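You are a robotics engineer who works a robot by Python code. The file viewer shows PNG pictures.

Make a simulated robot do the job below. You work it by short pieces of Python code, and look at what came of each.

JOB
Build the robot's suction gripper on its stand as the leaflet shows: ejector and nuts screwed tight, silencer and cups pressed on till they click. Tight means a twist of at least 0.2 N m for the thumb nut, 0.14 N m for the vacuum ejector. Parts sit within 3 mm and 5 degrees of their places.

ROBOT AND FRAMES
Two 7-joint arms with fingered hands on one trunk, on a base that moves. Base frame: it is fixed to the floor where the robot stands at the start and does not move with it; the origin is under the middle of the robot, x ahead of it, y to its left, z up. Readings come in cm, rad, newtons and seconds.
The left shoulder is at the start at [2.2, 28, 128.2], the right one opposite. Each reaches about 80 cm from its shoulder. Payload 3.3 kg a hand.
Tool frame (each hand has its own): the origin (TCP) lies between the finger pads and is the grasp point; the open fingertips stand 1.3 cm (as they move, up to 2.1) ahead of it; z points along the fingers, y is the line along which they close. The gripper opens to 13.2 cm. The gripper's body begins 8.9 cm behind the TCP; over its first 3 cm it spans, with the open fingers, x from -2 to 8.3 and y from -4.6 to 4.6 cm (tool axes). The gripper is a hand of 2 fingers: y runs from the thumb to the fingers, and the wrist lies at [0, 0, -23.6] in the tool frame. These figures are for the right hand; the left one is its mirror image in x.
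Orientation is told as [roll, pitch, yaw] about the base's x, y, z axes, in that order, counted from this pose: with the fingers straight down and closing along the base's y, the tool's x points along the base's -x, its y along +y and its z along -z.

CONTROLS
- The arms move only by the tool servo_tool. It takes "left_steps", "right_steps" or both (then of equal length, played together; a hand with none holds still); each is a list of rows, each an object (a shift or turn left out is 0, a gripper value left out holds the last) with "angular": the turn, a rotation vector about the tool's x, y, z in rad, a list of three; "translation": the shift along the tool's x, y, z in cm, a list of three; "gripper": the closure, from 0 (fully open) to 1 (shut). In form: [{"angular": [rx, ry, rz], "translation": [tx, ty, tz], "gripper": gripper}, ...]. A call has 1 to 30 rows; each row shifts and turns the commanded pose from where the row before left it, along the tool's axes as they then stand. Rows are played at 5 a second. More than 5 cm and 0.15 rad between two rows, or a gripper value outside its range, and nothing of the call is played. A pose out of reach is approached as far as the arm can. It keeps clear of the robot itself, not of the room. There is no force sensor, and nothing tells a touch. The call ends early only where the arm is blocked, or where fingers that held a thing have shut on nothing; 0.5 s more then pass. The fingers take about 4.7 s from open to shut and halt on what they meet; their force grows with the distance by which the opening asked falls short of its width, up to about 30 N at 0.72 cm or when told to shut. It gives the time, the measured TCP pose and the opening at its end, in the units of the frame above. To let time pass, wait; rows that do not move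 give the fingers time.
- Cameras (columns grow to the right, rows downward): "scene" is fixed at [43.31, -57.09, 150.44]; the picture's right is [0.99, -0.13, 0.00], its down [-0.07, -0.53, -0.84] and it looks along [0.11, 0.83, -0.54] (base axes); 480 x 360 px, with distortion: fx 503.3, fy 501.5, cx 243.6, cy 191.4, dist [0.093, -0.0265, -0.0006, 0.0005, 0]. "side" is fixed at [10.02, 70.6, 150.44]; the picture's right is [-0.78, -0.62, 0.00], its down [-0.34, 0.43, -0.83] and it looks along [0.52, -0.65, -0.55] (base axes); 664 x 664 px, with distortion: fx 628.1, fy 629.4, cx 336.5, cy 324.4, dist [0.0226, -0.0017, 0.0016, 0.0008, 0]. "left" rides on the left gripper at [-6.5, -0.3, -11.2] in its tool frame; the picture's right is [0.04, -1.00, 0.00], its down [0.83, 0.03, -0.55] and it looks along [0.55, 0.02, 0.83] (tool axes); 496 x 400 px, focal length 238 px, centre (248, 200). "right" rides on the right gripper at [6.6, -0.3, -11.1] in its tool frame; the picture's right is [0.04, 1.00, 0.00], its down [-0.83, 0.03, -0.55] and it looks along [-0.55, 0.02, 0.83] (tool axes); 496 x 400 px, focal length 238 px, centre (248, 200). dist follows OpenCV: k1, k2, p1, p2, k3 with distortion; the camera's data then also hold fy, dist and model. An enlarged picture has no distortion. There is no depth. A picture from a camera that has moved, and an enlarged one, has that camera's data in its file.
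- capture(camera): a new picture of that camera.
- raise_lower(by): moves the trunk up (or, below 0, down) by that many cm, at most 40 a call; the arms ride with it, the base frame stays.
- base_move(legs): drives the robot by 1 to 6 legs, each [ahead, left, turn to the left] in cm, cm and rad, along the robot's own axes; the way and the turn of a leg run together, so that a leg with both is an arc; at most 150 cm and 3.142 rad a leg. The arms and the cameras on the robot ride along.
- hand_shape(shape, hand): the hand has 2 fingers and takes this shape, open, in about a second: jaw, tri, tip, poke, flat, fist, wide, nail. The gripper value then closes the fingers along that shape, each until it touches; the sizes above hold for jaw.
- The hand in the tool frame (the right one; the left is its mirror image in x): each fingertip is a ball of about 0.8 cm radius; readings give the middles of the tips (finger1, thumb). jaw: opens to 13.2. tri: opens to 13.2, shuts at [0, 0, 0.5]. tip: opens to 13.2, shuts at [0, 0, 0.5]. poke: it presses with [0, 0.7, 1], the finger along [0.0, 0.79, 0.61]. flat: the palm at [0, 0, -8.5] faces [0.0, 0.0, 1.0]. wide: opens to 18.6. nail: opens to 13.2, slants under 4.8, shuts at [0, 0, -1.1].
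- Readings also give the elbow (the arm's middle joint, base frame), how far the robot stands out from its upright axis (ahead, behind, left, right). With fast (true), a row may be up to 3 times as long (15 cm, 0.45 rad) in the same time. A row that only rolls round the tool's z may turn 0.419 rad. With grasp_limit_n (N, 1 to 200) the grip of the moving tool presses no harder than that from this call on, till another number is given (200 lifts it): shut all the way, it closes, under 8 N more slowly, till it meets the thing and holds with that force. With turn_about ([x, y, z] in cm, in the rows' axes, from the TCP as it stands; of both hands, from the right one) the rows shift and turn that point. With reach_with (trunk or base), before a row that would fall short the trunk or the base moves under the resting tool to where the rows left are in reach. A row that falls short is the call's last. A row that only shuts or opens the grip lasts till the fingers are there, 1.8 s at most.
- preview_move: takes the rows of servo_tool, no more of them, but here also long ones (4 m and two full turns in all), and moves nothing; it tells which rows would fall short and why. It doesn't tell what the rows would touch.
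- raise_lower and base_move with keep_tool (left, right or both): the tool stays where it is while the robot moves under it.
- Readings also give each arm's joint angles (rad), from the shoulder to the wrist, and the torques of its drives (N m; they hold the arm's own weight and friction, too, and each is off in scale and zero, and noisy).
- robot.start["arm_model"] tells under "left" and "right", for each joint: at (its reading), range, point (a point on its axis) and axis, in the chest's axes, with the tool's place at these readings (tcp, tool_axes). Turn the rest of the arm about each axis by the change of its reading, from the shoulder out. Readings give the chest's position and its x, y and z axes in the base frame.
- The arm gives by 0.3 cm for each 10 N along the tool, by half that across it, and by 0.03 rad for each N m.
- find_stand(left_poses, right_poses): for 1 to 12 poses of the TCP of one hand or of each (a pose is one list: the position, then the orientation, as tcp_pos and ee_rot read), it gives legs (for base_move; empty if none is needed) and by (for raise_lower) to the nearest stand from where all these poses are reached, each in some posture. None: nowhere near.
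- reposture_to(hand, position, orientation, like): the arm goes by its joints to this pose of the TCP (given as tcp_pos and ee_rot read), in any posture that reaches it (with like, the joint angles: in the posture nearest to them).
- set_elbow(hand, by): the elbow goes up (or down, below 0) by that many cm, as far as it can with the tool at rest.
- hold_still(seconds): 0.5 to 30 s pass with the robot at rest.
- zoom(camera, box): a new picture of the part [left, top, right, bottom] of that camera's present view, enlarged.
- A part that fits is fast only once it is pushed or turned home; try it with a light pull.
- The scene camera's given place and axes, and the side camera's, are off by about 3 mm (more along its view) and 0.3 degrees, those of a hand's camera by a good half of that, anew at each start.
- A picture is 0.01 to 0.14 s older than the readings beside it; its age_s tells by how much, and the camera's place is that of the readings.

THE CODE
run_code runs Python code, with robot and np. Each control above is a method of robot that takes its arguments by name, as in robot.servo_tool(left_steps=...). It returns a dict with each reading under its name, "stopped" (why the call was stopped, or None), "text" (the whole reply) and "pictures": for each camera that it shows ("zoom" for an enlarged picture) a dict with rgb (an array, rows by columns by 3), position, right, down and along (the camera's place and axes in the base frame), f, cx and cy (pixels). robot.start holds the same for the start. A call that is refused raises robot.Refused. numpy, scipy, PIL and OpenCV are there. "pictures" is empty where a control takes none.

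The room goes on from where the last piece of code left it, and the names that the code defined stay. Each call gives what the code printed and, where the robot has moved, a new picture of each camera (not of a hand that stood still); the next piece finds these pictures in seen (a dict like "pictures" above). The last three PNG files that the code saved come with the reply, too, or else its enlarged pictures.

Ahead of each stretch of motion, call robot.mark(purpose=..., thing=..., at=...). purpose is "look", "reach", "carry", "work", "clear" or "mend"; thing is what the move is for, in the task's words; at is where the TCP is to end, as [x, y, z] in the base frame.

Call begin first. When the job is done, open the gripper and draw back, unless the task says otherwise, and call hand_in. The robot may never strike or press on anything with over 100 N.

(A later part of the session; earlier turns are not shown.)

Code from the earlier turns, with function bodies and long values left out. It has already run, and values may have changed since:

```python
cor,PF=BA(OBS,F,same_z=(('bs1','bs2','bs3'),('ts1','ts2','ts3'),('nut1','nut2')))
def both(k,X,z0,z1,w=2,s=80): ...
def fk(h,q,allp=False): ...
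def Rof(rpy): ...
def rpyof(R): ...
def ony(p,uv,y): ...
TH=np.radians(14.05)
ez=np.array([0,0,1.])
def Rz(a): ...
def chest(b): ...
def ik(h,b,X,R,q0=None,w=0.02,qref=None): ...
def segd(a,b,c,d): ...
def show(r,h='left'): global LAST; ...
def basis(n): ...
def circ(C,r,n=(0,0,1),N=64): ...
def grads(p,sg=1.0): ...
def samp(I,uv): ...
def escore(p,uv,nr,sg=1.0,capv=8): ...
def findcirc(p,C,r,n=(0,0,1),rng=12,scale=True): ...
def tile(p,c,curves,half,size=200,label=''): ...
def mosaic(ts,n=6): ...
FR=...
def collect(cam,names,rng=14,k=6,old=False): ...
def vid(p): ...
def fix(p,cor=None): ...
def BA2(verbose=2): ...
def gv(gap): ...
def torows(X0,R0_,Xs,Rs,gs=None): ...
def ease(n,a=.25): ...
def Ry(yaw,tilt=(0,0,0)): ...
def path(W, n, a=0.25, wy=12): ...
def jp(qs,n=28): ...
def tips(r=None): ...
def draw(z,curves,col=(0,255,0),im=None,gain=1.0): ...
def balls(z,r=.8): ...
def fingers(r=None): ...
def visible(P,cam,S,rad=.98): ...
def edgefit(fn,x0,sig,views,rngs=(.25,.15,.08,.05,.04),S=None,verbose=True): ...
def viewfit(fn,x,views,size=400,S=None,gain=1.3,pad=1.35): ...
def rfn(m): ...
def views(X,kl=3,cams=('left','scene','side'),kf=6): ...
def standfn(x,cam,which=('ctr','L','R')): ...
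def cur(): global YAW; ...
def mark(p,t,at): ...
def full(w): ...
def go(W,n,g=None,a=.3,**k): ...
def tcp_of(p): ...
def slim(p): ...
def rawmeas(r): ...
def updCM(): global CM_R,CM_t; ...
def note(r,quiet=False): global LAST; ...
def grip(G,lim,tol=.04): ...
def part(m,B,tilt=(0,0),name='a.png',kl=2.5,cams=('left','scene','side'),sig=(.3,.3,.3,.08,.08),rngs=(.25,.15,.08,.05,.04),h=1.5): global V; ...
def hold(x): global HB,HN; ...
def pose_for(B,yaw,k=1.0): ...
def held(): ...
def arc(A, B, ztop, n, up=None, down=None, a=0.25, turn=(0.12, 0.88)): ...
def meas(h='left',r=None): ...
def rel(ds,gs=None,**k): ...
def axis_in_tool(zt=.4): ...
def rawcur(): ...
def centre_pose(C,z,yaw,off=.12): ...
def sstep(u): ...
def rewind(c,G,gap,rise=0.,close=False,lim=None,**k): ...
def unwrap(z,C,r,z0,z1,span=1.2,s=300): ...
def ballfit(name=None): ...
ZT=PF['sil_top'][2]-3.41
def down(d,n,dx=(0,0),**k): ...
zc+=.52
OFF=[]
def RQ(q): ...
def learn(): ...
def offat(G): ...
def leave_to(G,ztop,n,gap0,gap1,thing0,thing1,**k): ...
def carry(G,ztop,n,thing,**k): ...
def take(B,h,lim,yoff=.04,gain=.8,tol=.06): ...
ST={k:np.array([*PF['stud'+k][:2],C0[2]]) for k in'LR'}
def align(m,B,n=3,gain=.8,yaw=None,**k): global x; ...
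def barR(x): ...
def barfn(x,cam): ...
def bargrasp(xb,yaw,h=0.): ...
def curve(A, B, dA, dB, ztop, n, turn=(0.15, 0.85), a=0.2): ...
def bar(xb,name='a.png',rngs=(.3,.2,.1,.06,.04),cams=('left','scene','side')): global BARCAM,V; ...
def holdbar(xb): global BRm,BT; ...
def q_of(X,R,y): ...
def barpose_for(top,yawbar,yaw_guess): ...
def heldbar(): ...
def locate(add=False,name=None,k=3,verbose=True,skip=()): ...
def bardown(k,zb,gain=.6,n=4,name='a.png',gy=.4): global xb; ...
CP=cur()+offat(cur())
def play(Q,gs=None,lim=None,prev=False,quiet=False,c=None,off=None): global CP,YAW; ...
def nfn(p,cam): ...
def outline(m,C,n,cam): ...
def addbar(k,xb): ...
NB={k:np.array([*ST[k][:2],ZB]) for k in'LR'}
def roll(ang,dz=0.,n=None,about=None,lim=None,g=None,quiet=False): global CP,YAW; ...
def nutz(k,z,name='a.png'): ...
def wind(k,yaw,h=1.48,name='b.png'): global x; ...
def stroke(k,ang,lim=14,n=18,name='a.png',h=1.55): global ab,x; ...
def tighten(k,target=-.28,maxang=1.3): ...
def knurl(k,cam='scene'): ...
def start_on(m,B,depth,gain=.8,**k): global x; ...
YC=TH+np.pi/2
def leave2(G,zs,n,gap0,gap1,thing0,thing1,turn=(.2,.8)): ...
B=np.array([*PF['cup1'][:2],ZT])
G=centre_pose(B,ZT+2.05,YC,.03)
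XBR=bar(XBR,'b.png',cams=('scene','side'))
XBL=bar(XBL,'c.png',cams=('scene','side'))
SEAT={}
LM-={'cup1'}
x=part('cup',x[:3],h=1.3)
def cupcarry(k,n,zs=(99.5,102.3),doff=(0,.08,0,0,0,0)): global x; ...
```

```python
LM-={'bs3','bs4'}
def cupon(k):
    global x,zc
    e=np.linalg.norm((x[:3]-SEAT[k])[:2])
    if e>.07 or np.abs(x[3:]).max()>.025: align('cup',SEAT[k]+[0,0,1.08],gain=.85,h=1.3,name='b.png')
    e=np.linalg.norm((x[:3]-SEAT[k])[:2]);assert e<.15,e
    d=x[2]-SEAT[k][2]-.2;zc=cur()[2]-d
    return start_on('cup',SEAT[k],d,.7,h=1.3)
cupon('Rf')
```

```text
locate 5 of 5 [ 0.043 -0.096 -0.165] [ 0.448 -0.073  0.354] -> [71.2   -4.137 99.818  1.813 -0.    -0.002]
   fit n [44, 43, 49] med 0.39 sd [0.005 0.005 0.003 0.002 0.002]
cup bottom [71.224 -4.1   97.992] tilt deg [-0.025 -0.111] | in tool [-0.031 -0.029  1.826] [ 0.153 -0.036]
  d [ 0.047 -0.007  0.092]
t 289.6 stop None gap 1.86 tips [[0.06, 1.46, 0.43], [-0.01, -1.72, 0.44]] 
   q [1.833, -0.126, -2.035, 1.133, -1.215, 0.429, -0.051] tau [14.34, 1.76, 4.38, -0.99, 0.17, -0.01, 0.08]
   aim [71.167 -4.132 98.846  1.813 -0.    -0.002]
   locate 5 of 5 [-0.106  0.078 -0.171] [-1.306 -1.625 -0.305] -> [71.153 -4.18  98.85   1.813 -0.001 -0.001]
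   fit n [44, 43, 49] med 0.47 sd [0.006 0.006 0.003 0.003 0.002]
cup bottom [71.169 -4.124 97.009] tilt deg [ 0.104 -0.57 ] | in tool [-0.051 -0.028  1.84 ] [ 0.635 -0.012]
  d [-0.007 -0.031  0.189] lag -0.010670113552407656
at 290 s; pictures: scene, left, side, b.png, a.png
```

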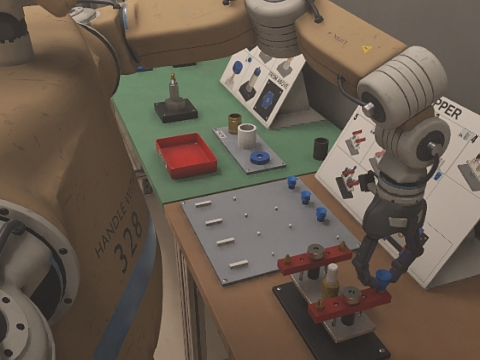

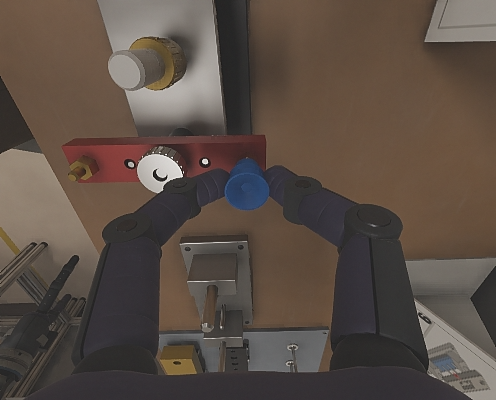

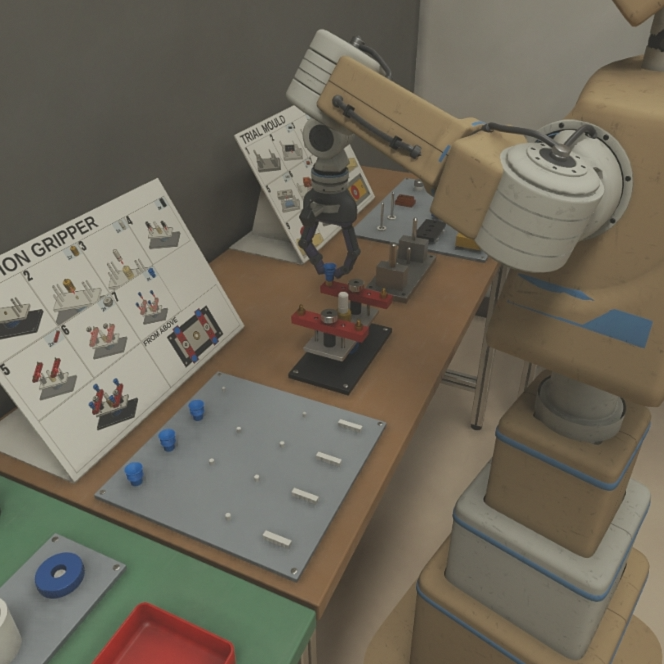

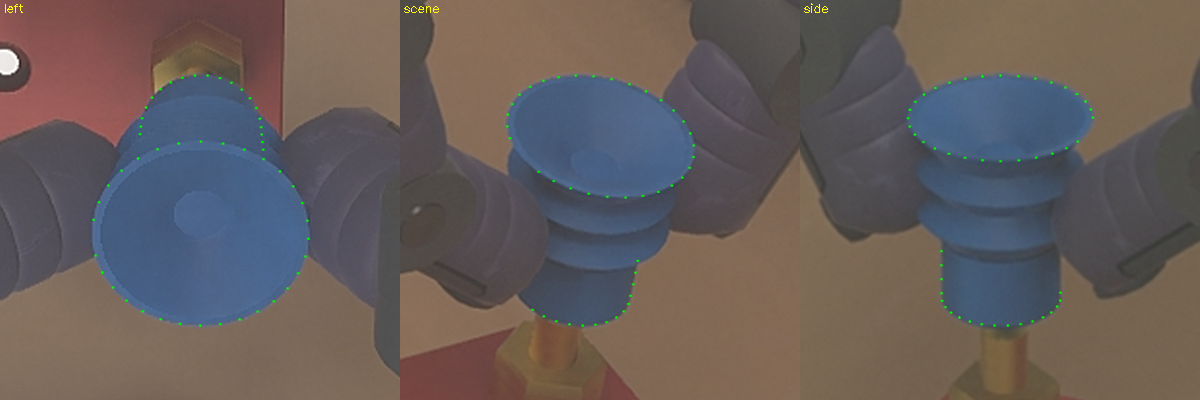

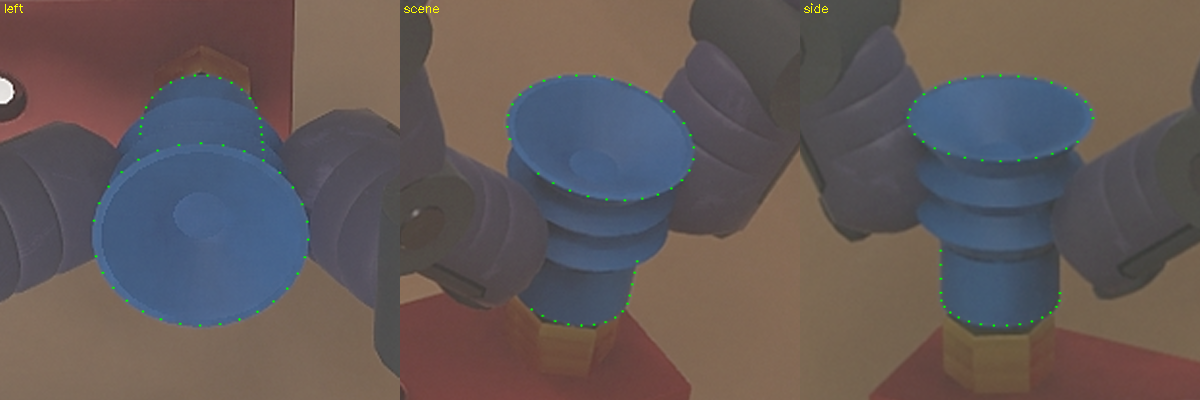

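```python
def press(k,over=.36):
    global x,PRE,TAU0
    TAU0=np.array(LAST['left_joint torques'])
    d=x[2]-SEAT[k][2]+over;l=(SEAT[k]-x[:3])[:2]-1.4*x[3:]+[-.04,.02];PRE=over
    mark('work','suction cup',cur()[:3]-[0,0,d-over]);rel([[*(l*u),-d*w] for u,w in((.6,.25),(.85,.65),(1,1))]);locate()
    x=part('cup',SEAT[k]+[0,0,.05],h=1.3,name='b.png');print('  pressed',x[:3]-SEAT[k],np.degrees(x[3:]),'dtau',(LAST['left_joint torques']-TAU0)[:4])
def pull(k,up=.15):
    global x
    rel([[.01,0,PRE*.7],[.02,-.01,PRE+up]]);locate()
    x=part('cup',x[:3],h=1.3);print('  pulled',x[:3]-SEAT[k],np.degrees(x[3:]),'dtau',(LAST['left_joint torques']-TAU0)[:4])
press('Rf')
```

```text
t 290.4 stop None gap 1.9 tips [[0.06, 1.46, 0.43], [0.01, -1.54, 0.41]] 
   q [1.827, -0.124, -2.035, 1.133, -1.211, 0.422, -0.051] tau [10.07, 0.25, 2.63, -0.55, 0.25, 0.11, 0.0]
   aim [71.117 -4.114 98.3    1.813 -0.001 -0.001]
   locate 5 of 5 [ 0.025 -0.046 -0.005] [-0.329 -0.608  0.787] -> [71.159 -4.124 98.605  1.813 -0.002 -0.004]
   fit n [46, 45, 50] med 0.42 sd [0.006 0.006 0.003 0.002 0.002]
cup bottom [71.169 -4.09  96.858] tilt deg [ 0.124 -0.037] | in tool [-0.036 -0.012  1.747] [ 0.235 -0.33 ]
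  pressed [-0.007  0.003  0.038] [ 0.124 -0.037] dtau [-4.27 -1.51 -1.75  0.44]
at 290 s; pictures: scene, side, b.png
```

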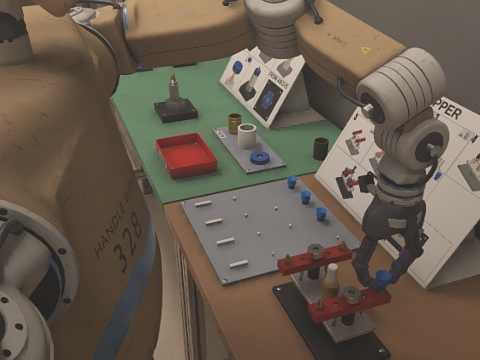

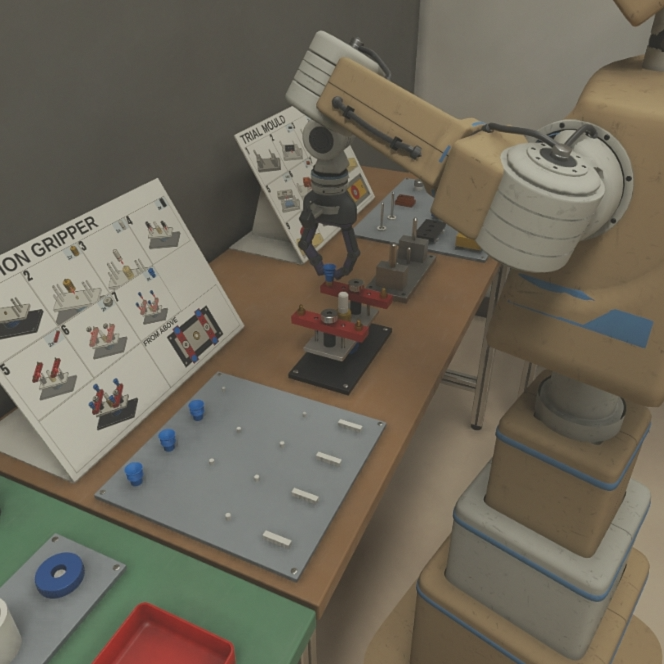

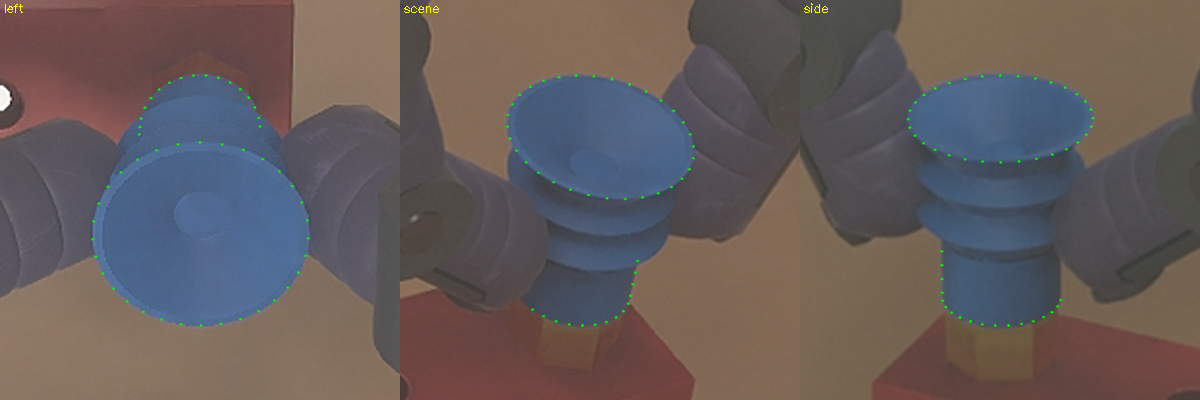

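```python
pull('Rf',.18)
```

```text
t 291.2 stop None gap 1.84 tips [[0.01, 1.52, 0.51], [0.01, -1.54, 0.41]] 
   q [1.831, -0.124, -2.033, 1.133, -1.215, 0.426, -0.051] tau [14.26, 1.8, 4.37, -0.78, -0.09, 0.09, 0.07]
   aim [71.179 -4.134 99.145  1.813 -0.002 -0.004]
   locate 4 of 4 [ 0.073 -0.031  0.064] [-0.12  -0.052  0.437] -> [71.194 -4.113 98.708  1.813 -0.001 -0.003]
   fit n [44, 45, 51] med 0.44 sd [0.006 0.006 0.003 0.003 0.002]
cup bottom [71.171 -4.094 96.861] tilt deg [ 0.122 -0.008] | in tool [-0.027  0.023  1.846] [ 0.135 -0.29 ]
  pulled [-0.006 -0.001  0.041] [ 0.122 -0.008] dtau [-0.08  0.04 -0.01  0.21]
at 291 s; pictures: scene, side, a.png
```

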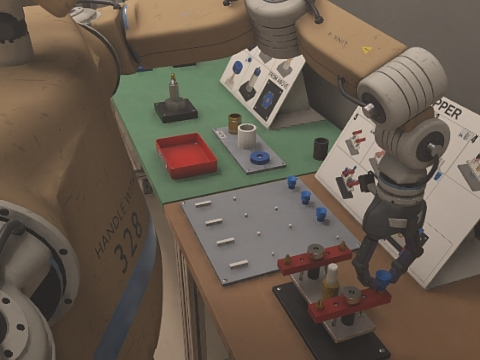

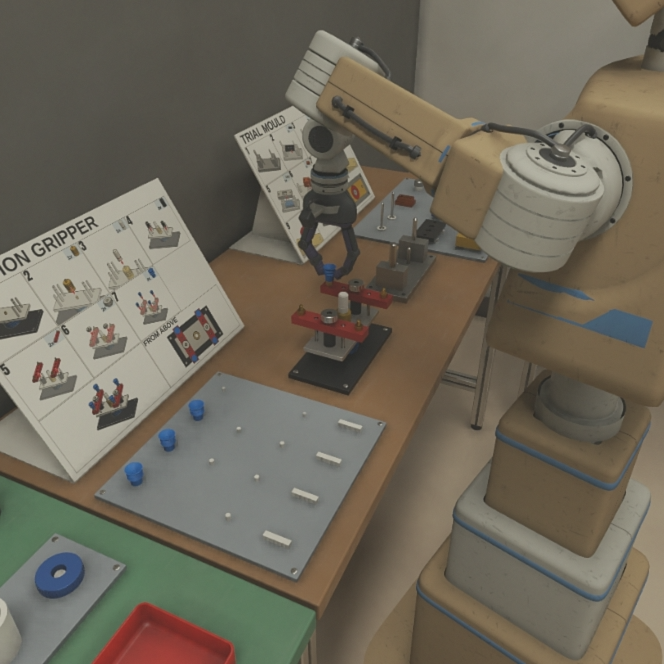

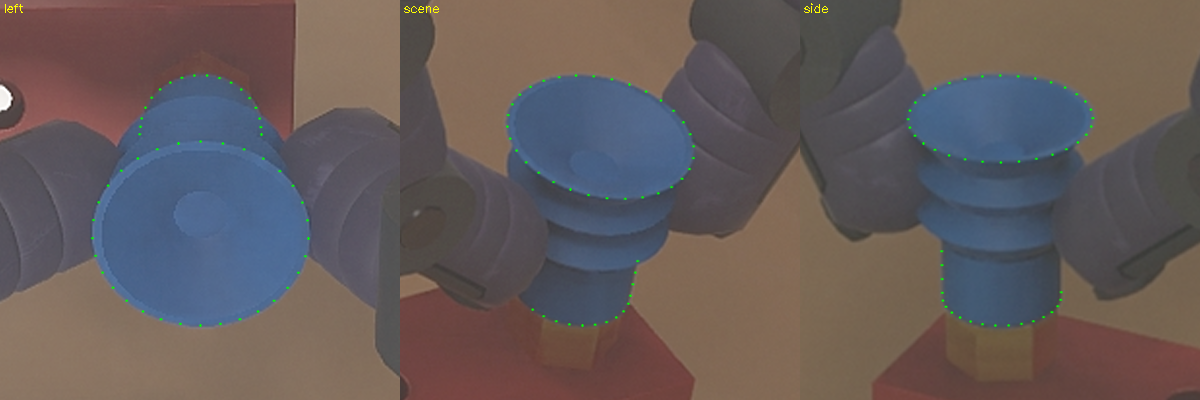

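```python
rel([[0,0,.16]]);locate()
x=part('cup',x[:3],h=1.3);print('  pulled',x[:3]-SEAT['Rf'],np.degrees(x[3:]),'dtau',(LAST['left_joint torques']-TAU0)[:4])
```

```text
t 291.7 stop None gap 1.75 tips [[0.01, 1.52, 0.51], [0.01, -1.54, 0.41]] 
   q [1.833, -0.122, -2.032, 1.136, -1.216, 0.426, -0.051] tau [16.43, 2.07, 5.1, -1.21, -0.2, 0.18, 0.07]
   aim [71.194 -4.113 98.868  1.813 -0.001 -0.003]
   locate 5 of 5 [ 0.073 -0.004  0.02 ] [-0.557  0.186  0.465] -> [71.183 -4.117 98.744  1.813 -0.    -0.002]
   fit n [47, 44, 50] med 0.43 sd [0.005 0.006 0.003 0.002 0.002]
cup bottom [71.169 -4.093 96.861] tilt deg [ 0.116 -0.034] | in tool [-0.029  0.012  1.883] [ 0.113 -0.197]
  pulled [-0.008  0.     0.041] [ 0.116 -0.034] dtau [ 2.09  0.31  0.72 -0.22]
at 292 s; pictures: scene, side, a.png
```

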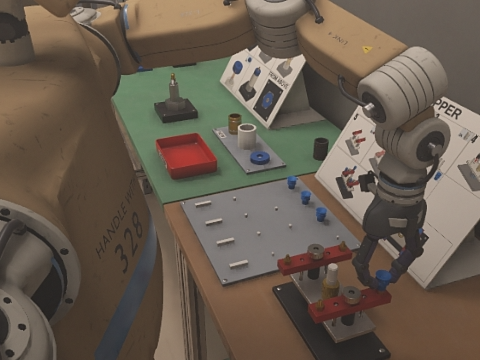

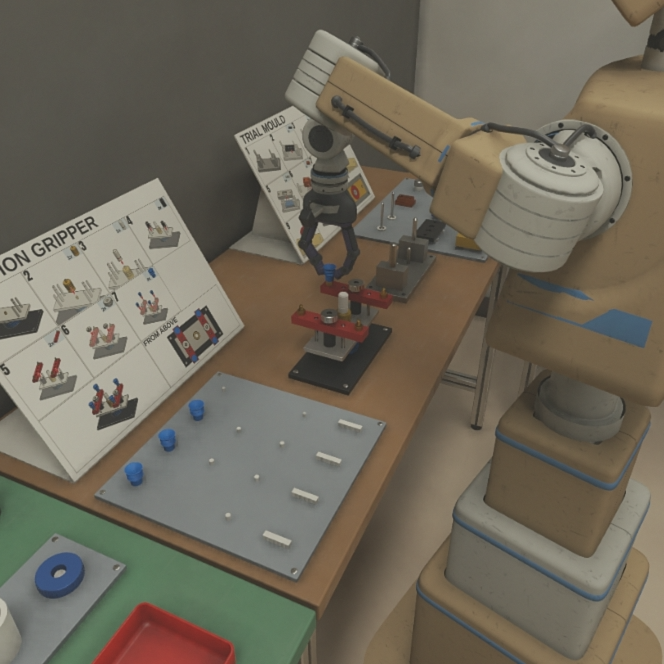

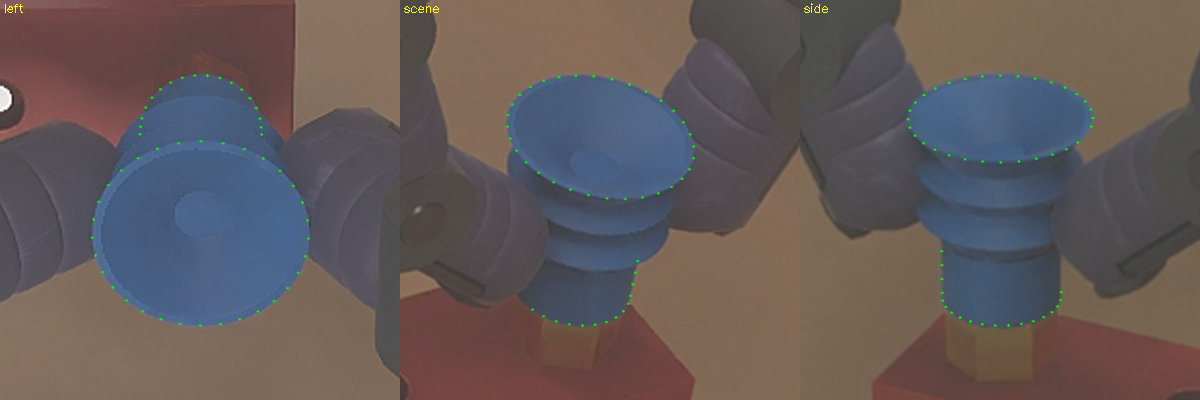

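```python
def nextcup(done,name,n):
    global x
    PF['c'+done]=x[:3]+[0,0,2.57];FR['c'+done]=1.15;LM.add('c'+done)
    B=np.array([*PF[name][:2],ZT+.02]);G=centre_pose(B,ZT+2.05,YC,.03)
    leave2(G,(103,98.5),n,3.4,3.4,'suction cup','suction cup')
    xx=part('cup',SEAT[done]+[0,0,.04],h=1.3,name='c.png',cams=('scene','side'));print('  placed',xx[:3]-SEAT[done])
    x=part('cup',B,h=1.3,name=None);assert np.abs(x[:3]-B).max()<.1
    LM.discard(name);take(x[:3],1.97,18,.03)
    x=part('cup',x[:3]+[0,0,.1],h=1.3);assert 1.5<LAST['left_finger_gap']<2.2 and np.abs(x[3:]).max()<.07
nextcup('Rf','cup2',20)
cupcarry('Rn',22,doff=(-.03,.04,0,0,0,0))
```

```text
locate 5 of 5 [0.065 0.022 0.141] [-1.42   0.195  0.601] -> [71.161 -4.11  98.931  1.813  0.001 -0.003]
   off [-0.046  0.121  0.379 -0.001  0.002  0.001]
t 297.7 stop None gap 3.48 tips [[0.0, 2.52, 0.52], [-0.04, -2.65, 0.35]] 
   q [1.662, 0.67, -2.152, 1.325, -1.063, 0.187, -0.635] tau [14.35, -0.81, 4.67, -0.46, -0.01, -0.12, 0.06]
   aim [71.205 27.403 88.887  1.816  0.     0.   ]
   locate 3 of 3 [-0.023 -0.094 -0.025] [-1.198 -1.82   0.525] -> [71.1   27.384 88.805  1.82  -0.003  0.001]
   off [ 0.059  0.14   0.461 -0.005  0.005  0.   ]
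   fit n [52, 54] med 0.42 sd [0.006 0.007 0.004 0.003 0.003]
cup bottom [71.168 -4.094 96.863] tilt deg [0.046 0.022] | in tool [30.543  7.712 -7.968] [0.142 0.025]
  placed [-0.009 -0.001  0.043]
   fit n [47, 54, 53] med 0.44 sd [0.005 0.005 0.004 0.002 0.002]
cup bottom [71.171 27.396 86.855] tilt deg [ 0.084 -0.049] | in tool [ 0.001 -0.074  1.949] [0.22  0.006]
   take: off in tool [ 0.007 -0.101 -0.021]
t 299.1 stop None gap 1.8 tips [[0.05, 1.46, 0.44], [0.03, -1.68, 0.36]] 
   q [1.662, 0.67, -2.152, 1.325, -1.063, 0.187, -0.635] tau [13.85, -0.27, 4.63, -0.51, 0.08, -0.08, 0.02]
   aim [71.1   27.384 88.805  1.82  -0.003  0.001]
   locate 1 of 1 [-0.037 -0.012 -0.01 ] [ 0.103 -0.199 -0.145] -> [71.125 27.314 88.829  1.821 -0.001  0.   ]
   fit n [43, 45, 44] med 0.43 sd [0.008 0.007 0.004 0.003 0.003]
cup bottom [71.157 27.453 86.969] tilt deg [-0.691 -0.195] | in tool [-0.129 -0.067  1.859] [0.097 0.752]
t 304.5 stop None gap 1.79 tips [[0.05, 1.46, 0.44], [0.03, -1.68, 0.36]] 
   q [1.901, -0.054, -1.876, 1.655, -1.215, 0.293, 0.384] tau [12.23, 2.32, 5.05, -0.66, 0.12, -0.08, -0.01]
   aim [ 61.201  -6.463 100.13    1.816  -0.002   0.006]
   locate 5 of 5 [-0.04   0.106  0.138] [-1.198 -1.628  0.985] -> [ 61.213  -6.494 100.167   1.811  -0.005   0.005]
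   off [-0.008  0.282  0.4   -0.001  0.006  0.001]
   doff [-0.043  0.071 -0.037  0.005  0.002  0.001]
   fit n [45, 43, 50] med 0.42 sd [0.005 0.006 0.004 0.002 0.002]
cup bottom [61.251 -6.351 98.288] tilt deg [-0.682 -0.225] | in tool [-0.137 -0.083  1.877] [0.253 1.08 ]
  d [ 0.028 -0.025  1.468]
at 305 s; pictures: scene, left, side, c.png, b.png, a.png
```

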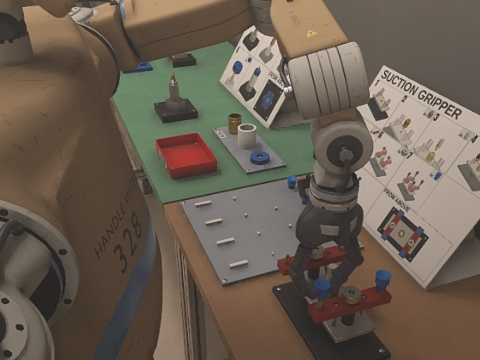

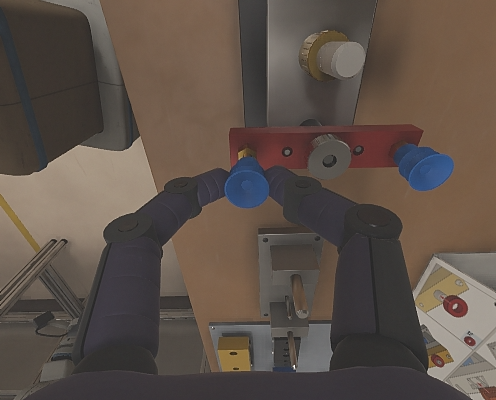

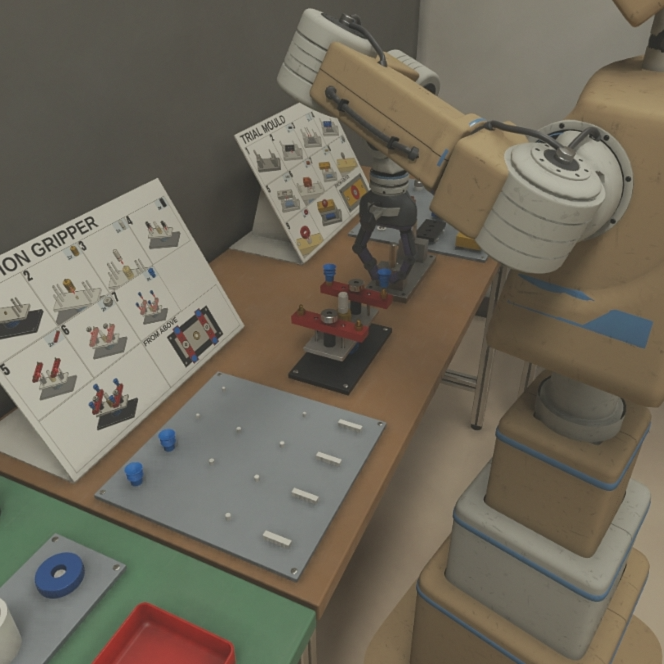

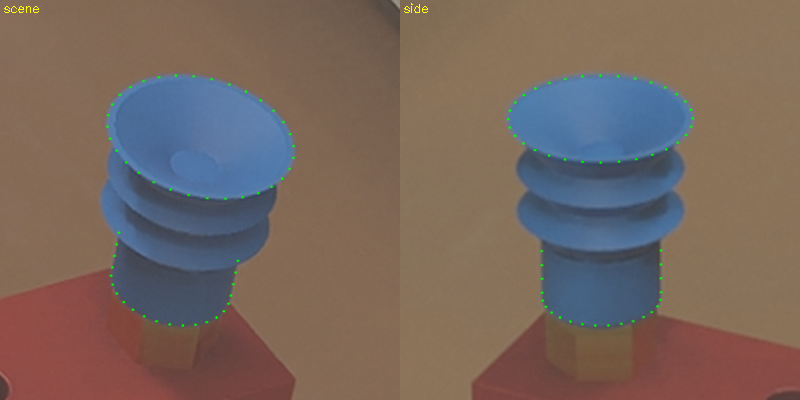

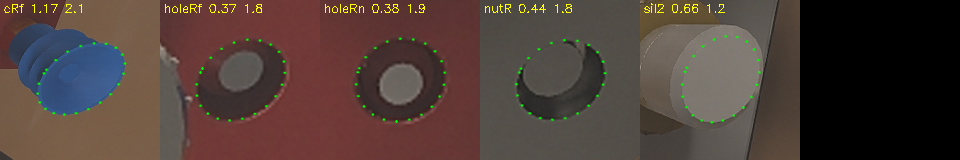

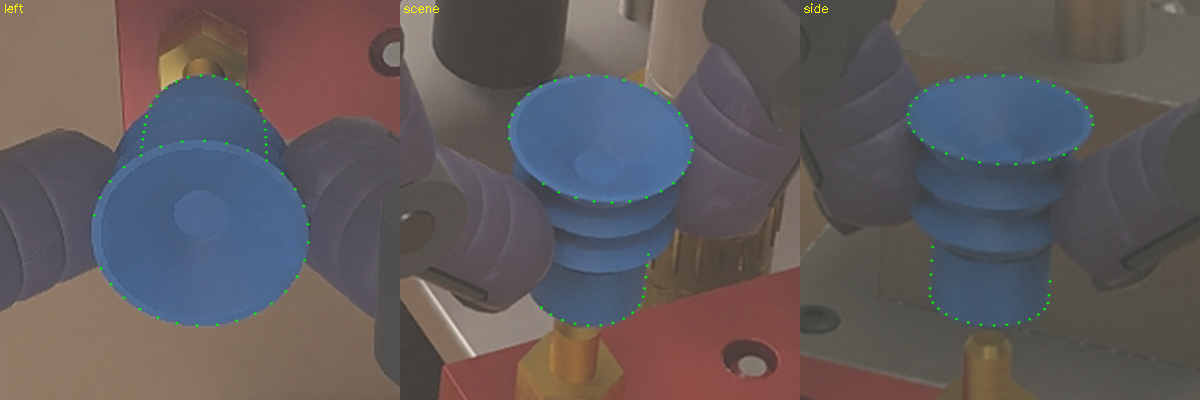

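```python
def fitcup(k):
    lag=cupon(k);assert lag<.2 and np.abs(x[3:]).max()<.07,(lag,x)
    press(k,.38);assert x[2]-SEAT[k][2]<.07
    pull(k,.30)
fitcup('Rn')
```

```text
t 305.7 stop None gap 1.79 tips [[0.05, 1.46, 0.44], [0.03, -1.68, 0.36]] 
   q [1.873, -0.059, -1.894, 1.649, -1.203, 0.269, 0.382] tau [13.04, 1.97, 5.23, -0.51, 0.03, -0.13, 0.08]
   aim [61.194 -6.477 98.898  1.811 -0.005  0.005]
   locate 5 of 5 [ 0.017  0.044 -0.075] [-0.417 -1.02   1.697] -> [61.218 -6.44  98.92   1.811 -0.003  0.006]
   fit n [43, 43, 49] med 0.41 sd [0.005 0.006 0.004 0.002 0.003]
cup bottom [61.24  -6.294 97.06 ] tilt deg [-0.483 -0.108] | in tool [-0.14  -0.068  1.859] [0.103 0.85 ]
  d [0.017 0.032 0.24 ] lag 0.040193335245689354
t 306.6 stop None gap 1.79 tips [[0.01, 1.47, 0.35], [0.0, -1.62, 0.41]] 
   q [1.866, -0.058, -1.897, 1.651, -1.199, 0.258, 0.382] tau [9.91, 1.81, 2.96, 0.08, -0.35, 0.11, 0.01]
   aim [61.172 -6.449 98.299  1.811 -0.003  0.006]
   locate 5 of 5 [ 0.013 -0.012  0.077] [ 0.013 -1.949  0.446] -> [61.2   -6.442 98.673  1.811 -0.005  0.003]
   fit n [46, 45, 51] med 0.44 sd [0.006 0.007 0.004 0.003 0.003]
cup bottom [61.215 -6.31  96.865] tilt deg [ 0.025 -0.114] | in tool [-0.131 -0.054  1.808] [0.327 0.252]
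  pressed [-0.008  0.016  0.045] [ 0.025 -0.114] dtau [-3.13 -0.16 -2.27  0.59]
t 307.1 stop None gap 1.77 tips [[0.0, 1.49, 0.53], [0.06, -1.75, 0.34]] 
   q [1.869, -0.059, -1.894, 1.649, -1.203, 0.264, 0.38] tau [14.1, 1.76, 5.42, -1.04, -0.4, -0.11, 0.02]
   aim [61.22  -6.452 99.353  1.811 -0.005  0.003]
   locate 5 of 5 [0.073 0.043 0.055] [-0.566 -0.337  1.269] -> [61.19  -6.444 98.742  1.811 -0.004  0.007]
   fit n [45, 45, 52] med 0.42 sd [0.006 0.007 0.004 0.002 0.003]
cup bottom [61.213 -6.321 96.871] tilt deg [ 0.091 -0.054] | in tool [-0.118 -0.066  1.871] [0.194 0.353]
  pulled [-0.01   0.005  0.051] [ 0.091 -0.054] dtau [ 1.06 -0.21  0.19 -0.53]
at 307 s; pictures: scene, left, side, b.png, a.png
```

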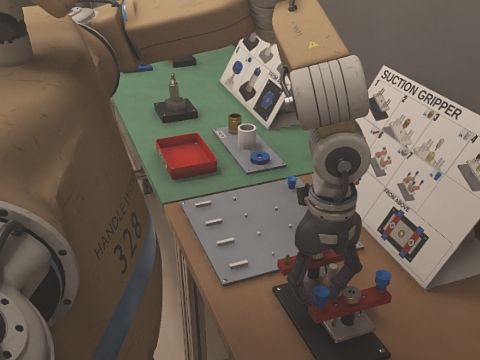

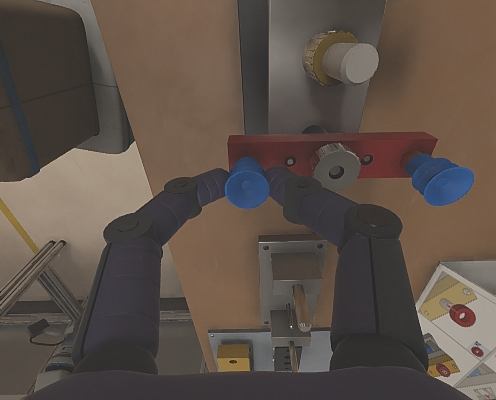

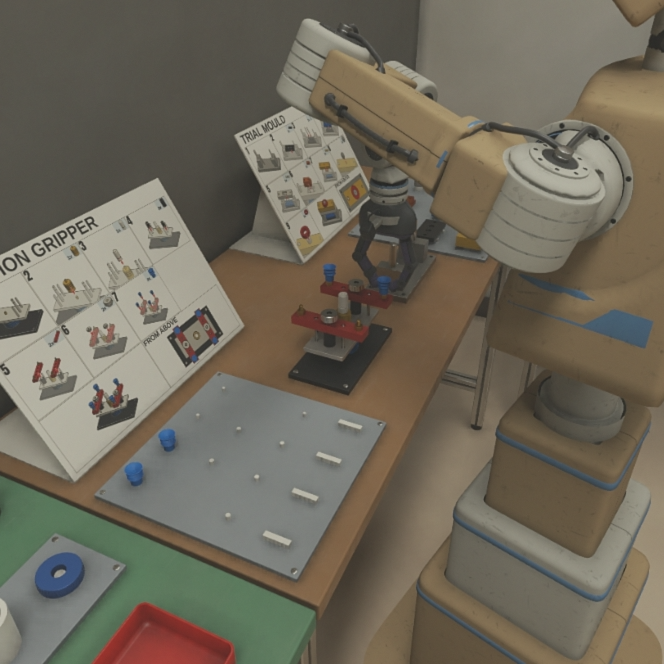

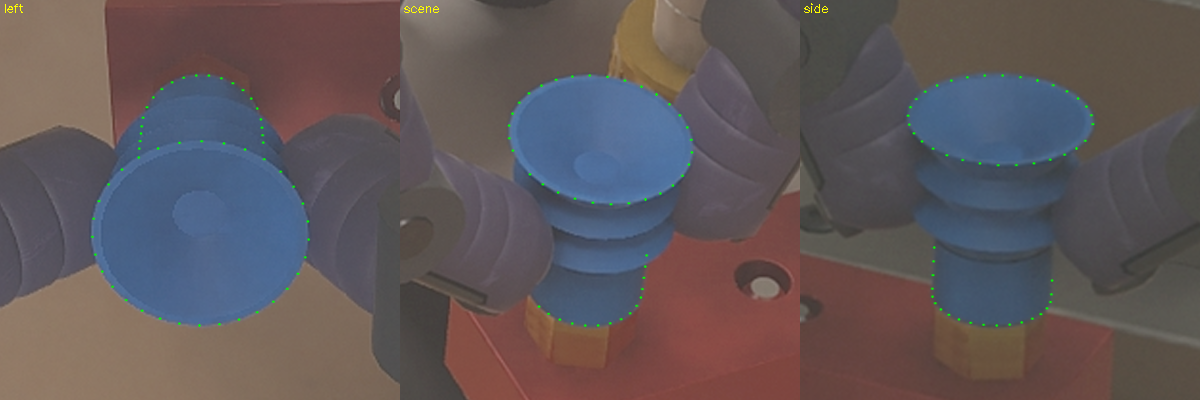

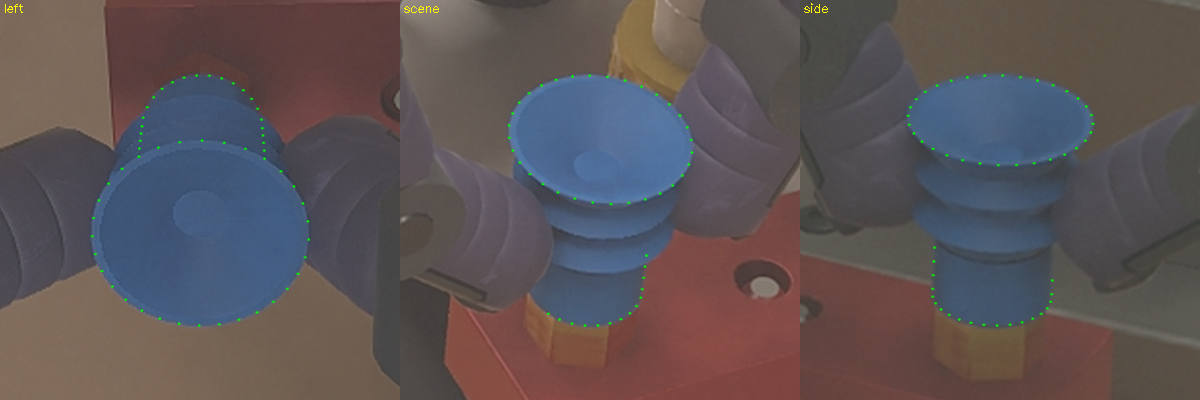

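```python
nextcup('Rn','cup3',22)
cupcarry('Lf',20,zs=(98.5,102.3),doff=(-.04,.05,0,0,0,0))
```

```text
locate 5 of 5 [-0.007  0.06  -0.01 ] [-0.032 -1.114  0.231] -> [61.247 -6.422 98.889  1.811 -0.004  0.006]
   off [-0.087  0.208  0.469 -0.001  0.005  0.001]
t 313.5 stop None gap 3.5 tips [[-0.04, 2.52, 0.51], [-0.01, -2.56, 0.4]] 
   q [1.653, 0.82, -2.142, 1.283, -1.086, 0.187, -0.827] tau [12.75, -0.78, 4.67, -0.5, 0.11, -0.15, 0.06]
   aim [69.51  34.2   88.887  1.816  0.     0.   ]
   locate 3 of 3 [ 0.003 -0.053  0.032] [-0.579 -1.643  1.541] -> [69.372 34.273 88.839  1.818  0.003  0.001]
   off [ 0.051  0.136  0.517 -0.004  0.002 -0.   ]
   fit n [52, 54] med 0.45 sd [0.005 0.008 0.004 0.002 0.003]
cup bottom [61.222 -6.325 96.869] tilt deg [0.075 0.064] | in tool [37.333 17.855 -8.156] [-0.248 -0.067]
  placed [-0.001  0.     0.049]
   fit n [45, 54, 50] med 0.46 sd [0.006 0.006 0.004 0.002 0.002]
cup bottom [69.478 34.192 86.85 ] tilt deg [ 0.003 -0.029] | in tool [ 0.111 -0.084  1.988] [-0.175  0.025]
   take: off in tool [ 0.104 -0.113  0.018]
t 315.2 stop None gap 1.84 tips [[-0.03, 1.48, 0.52], [0.05, -1.71, 0.37]] 
   q [1.653, 0.817, -2.142, 1.281, -1.087, 0.187, -0.826] tau [13.12, -0.1, 4.55, -0.5, 0.05, -0.1, 0.03]
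   aim [69.48  34.214 88.824  1.818  0.003  0.001]
   locate 2 of 2 [0.065 0.026 0.004] [-0.454 -0.728  1.534] -> [69.428 34.136 88.837  1.818  0.003  0.001]
   fit n [46, 46, 42] med 0.4 sd [0.006 0.006 0.004 0.003 0.002]
cup bottom [69.489 34.232 86.962] tilt deg [-1.604 -1.066] | in tool [-0.071 -0.082  1.875] [0.448 1.8  ]
t 320.2 stop None gap 1.67 tips [[-0.03, 1.48, 0.52], [0.01, -1.84, 0.46]] 
   q [1.918, 0.278, -2.014, 1.602, -1.203, 0.326, -0.01] tau [14.13, 0.91, 5.11, -0.71, 0.11, -0.1, 0.03]
   aim [ 68.533   6.334 100.146   1.816  -0.008   0.014]
   locate 9 of 9 [0.012 0.177 0.129] [-0.918 -1.    -0.169] -> [ 68.49    6.418 100.218   1.82   -0.013   0.011]
   off [ 0.107  0.179  0.433 -0.008  0.007  0.003]
   doff [ 0.003 -0.035 -0.072 -0.004  0.005  0.003]
   fit n [48, 47, 51] med 0.46 sd [0.005 0.006 0.003 0.003 0.002]
cup bottom [68.601  6.509 98.278] tilt deg [-0.497 -0.029] | in tool [-0.079 -0.158  1.937] [0.45  1.306]
  d [0.032 0.1   1.458]
at 320 s; pictures: scene, left, side, c.png, b.png, a.png
```

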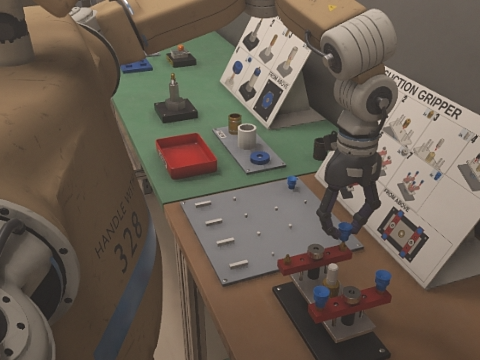

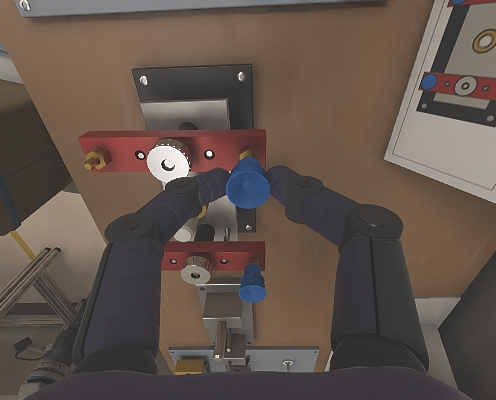

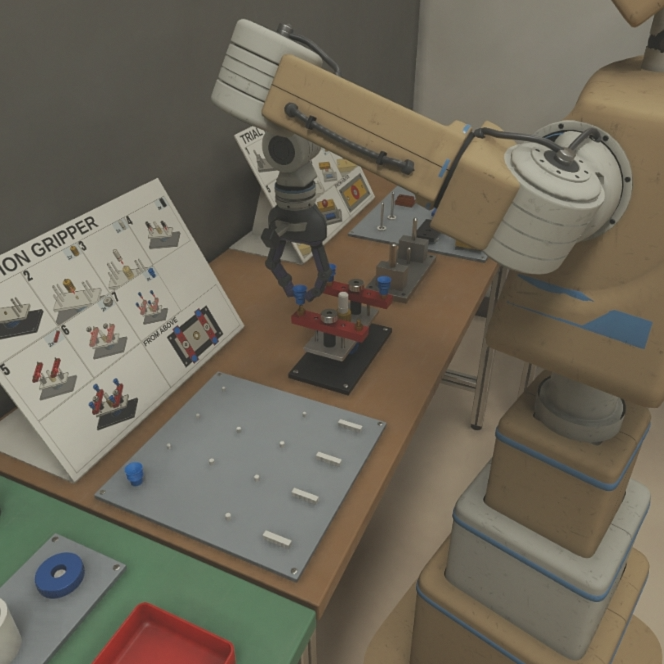

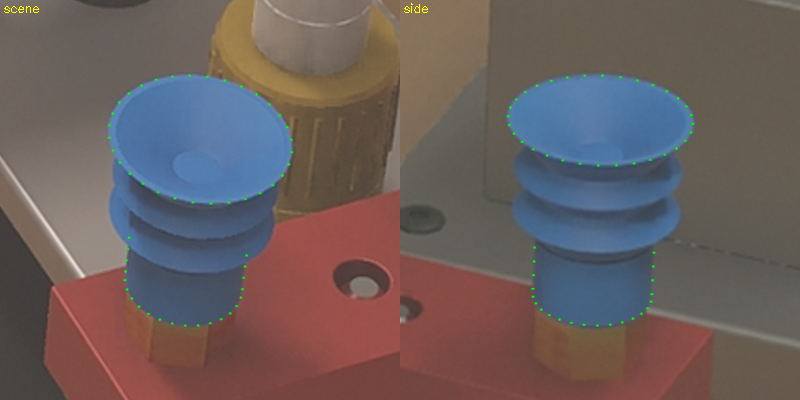

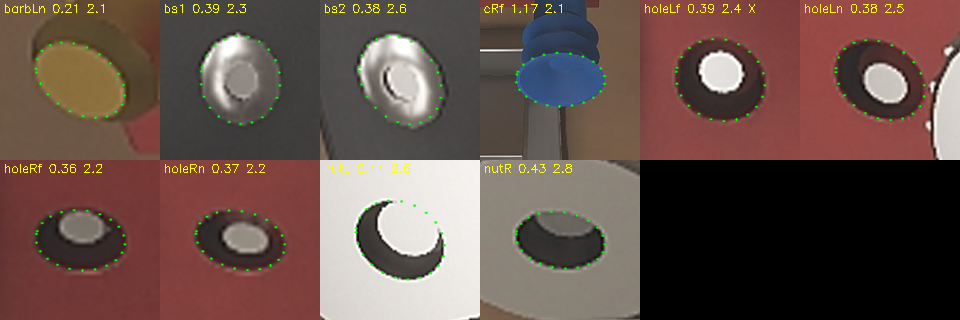

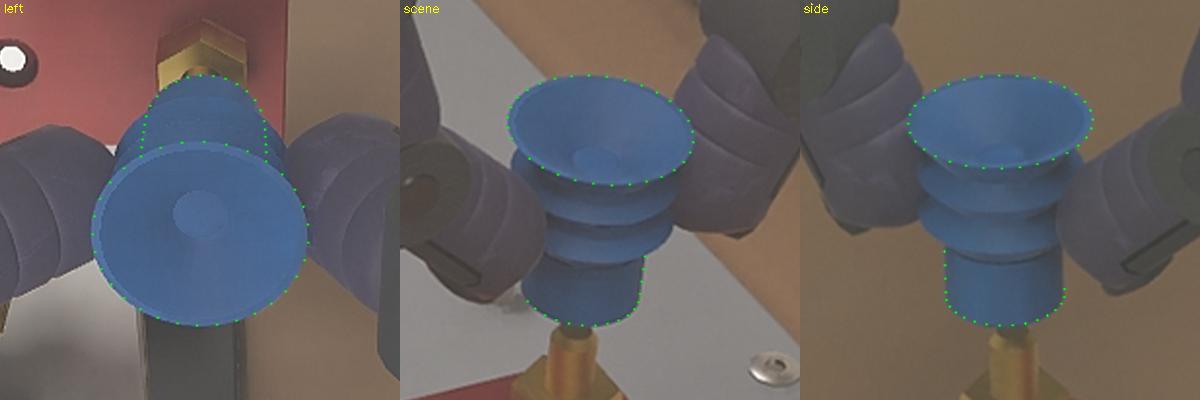

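```python
fitcup('Lf')
```

```text
locate 9 of 9 [-0.05   0.075 -0.052] [-0.549 -1.974  0.044] -> [68.453  6.435 99.802  1.82  -0.01   0.023]
   fit n [47, 46, 50] med 0.49 sd [0.005 0.006 0.004 0.003 0.003]
cup bottom [68.533  6.524 97.866] tilt deg [ 0.11  -0.192] | in tool [-0.075 -0.147  1.933] [0.456 1.352]
  d [-0.036  0.115 -0.034]
t 322.5 stop None gap 1.82 tips [[-0.03, 1.48, 0.52], [-0.03, -1.7, 0.43]] 
   q [1.888, 0.262, -2.025, 1.573, -1.192, 0.318, -0.021] tau [13.86, 0.94, 4.97, -0.66, 0.13, -0.16, 0.07]
   aim [68.478  6.354 98.956  1.82  -0.01   0.023]
   locate 10 of 10 [0.045 0.023 0.042] [-0.126 -1.431  1.073] -> [68.536  6.36  99.046  1.821 -0.009  0.022]
   fit n [45, 43, 49] med 0.45 sd [0.005 0.005 0.003 0.003 0.002]
cup bottom [68.608  6.44  97.147] tilt deg [-1.052 -0.043] | in tool [-0.066 -0.135  1.896] [-0.032  2.395]
  d [0.039 0.031 0.327] lag 0.12687952320848694
t 323.6 stop None gap 1.88 tips [[0.05, 1.41, 0.37], [-0.03, -1.7, 0.43]] 
   q [1.878, 0.258, -2.028, 1.567, -1.189, 0.309, -0.021] tau [10.62, -0.69, 3.9, -0.58, 0.61, -0.01, 0.03]
   aim [68.482  6.35  98.339  1.821 -0.009  0.022]
   locate 8 of 8 [ 0.01  -0.079 -0.016] [ 0.435 -0.514  0.639] -> [68.531  6.313 98.61   1.82  -0.009  0.022]
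   fit n [48, 44, 50] med 0.44 sd [0.005 0.006 0.003 0.002 0.002]
cup bottom [68.576  6.433 96.866] tilt deg [ 0.136 -0.098] | in tool [-0.111 -0.113  1.741] [0.335 1.22 ]
  pressed [0.007 0.025 0.046] [ 0.136 -0.098] dtau [-3.24 -1.63 -1.07  0.08]
t 324.5 stop None gap 1.81 tips [[0.04, 1.51, 0.53], [0.02, -1.77, 0.34]] 
   q [1.883, 0.262, -2.023, 1.576, -1.192, 0.311, -0.016] tau [15.93, 0.43, 6.59, -0.5, 0.33, 0.37, 0.06]
   aim [68.551  6.303 99.29   1.82  -0.009  0.022]
   locate 9 of 9 [ 0.066 -0.029  0.101] [-0.147 -0.289 -0.173] -> [68.512  6.314 98.733  1.82  -0.01   0.022]
   fit n [46, 47, 51] med 0.45 sd [0.006 0.006 0.003 0.003 0.002]
cup bottom [68.575  6.438 96.865] tilt deg [ 0.032 -0.101] | in tool [-0.112 -0.135  1.865] [0.338 1.357]
  pulled [0.006 0.029 0.045] [ 0.032 -0.101] dtau [ 2.07 -0.51  1.62  0.16]
at 324 s; pictures: scene, left, side, b.png, a.png
```

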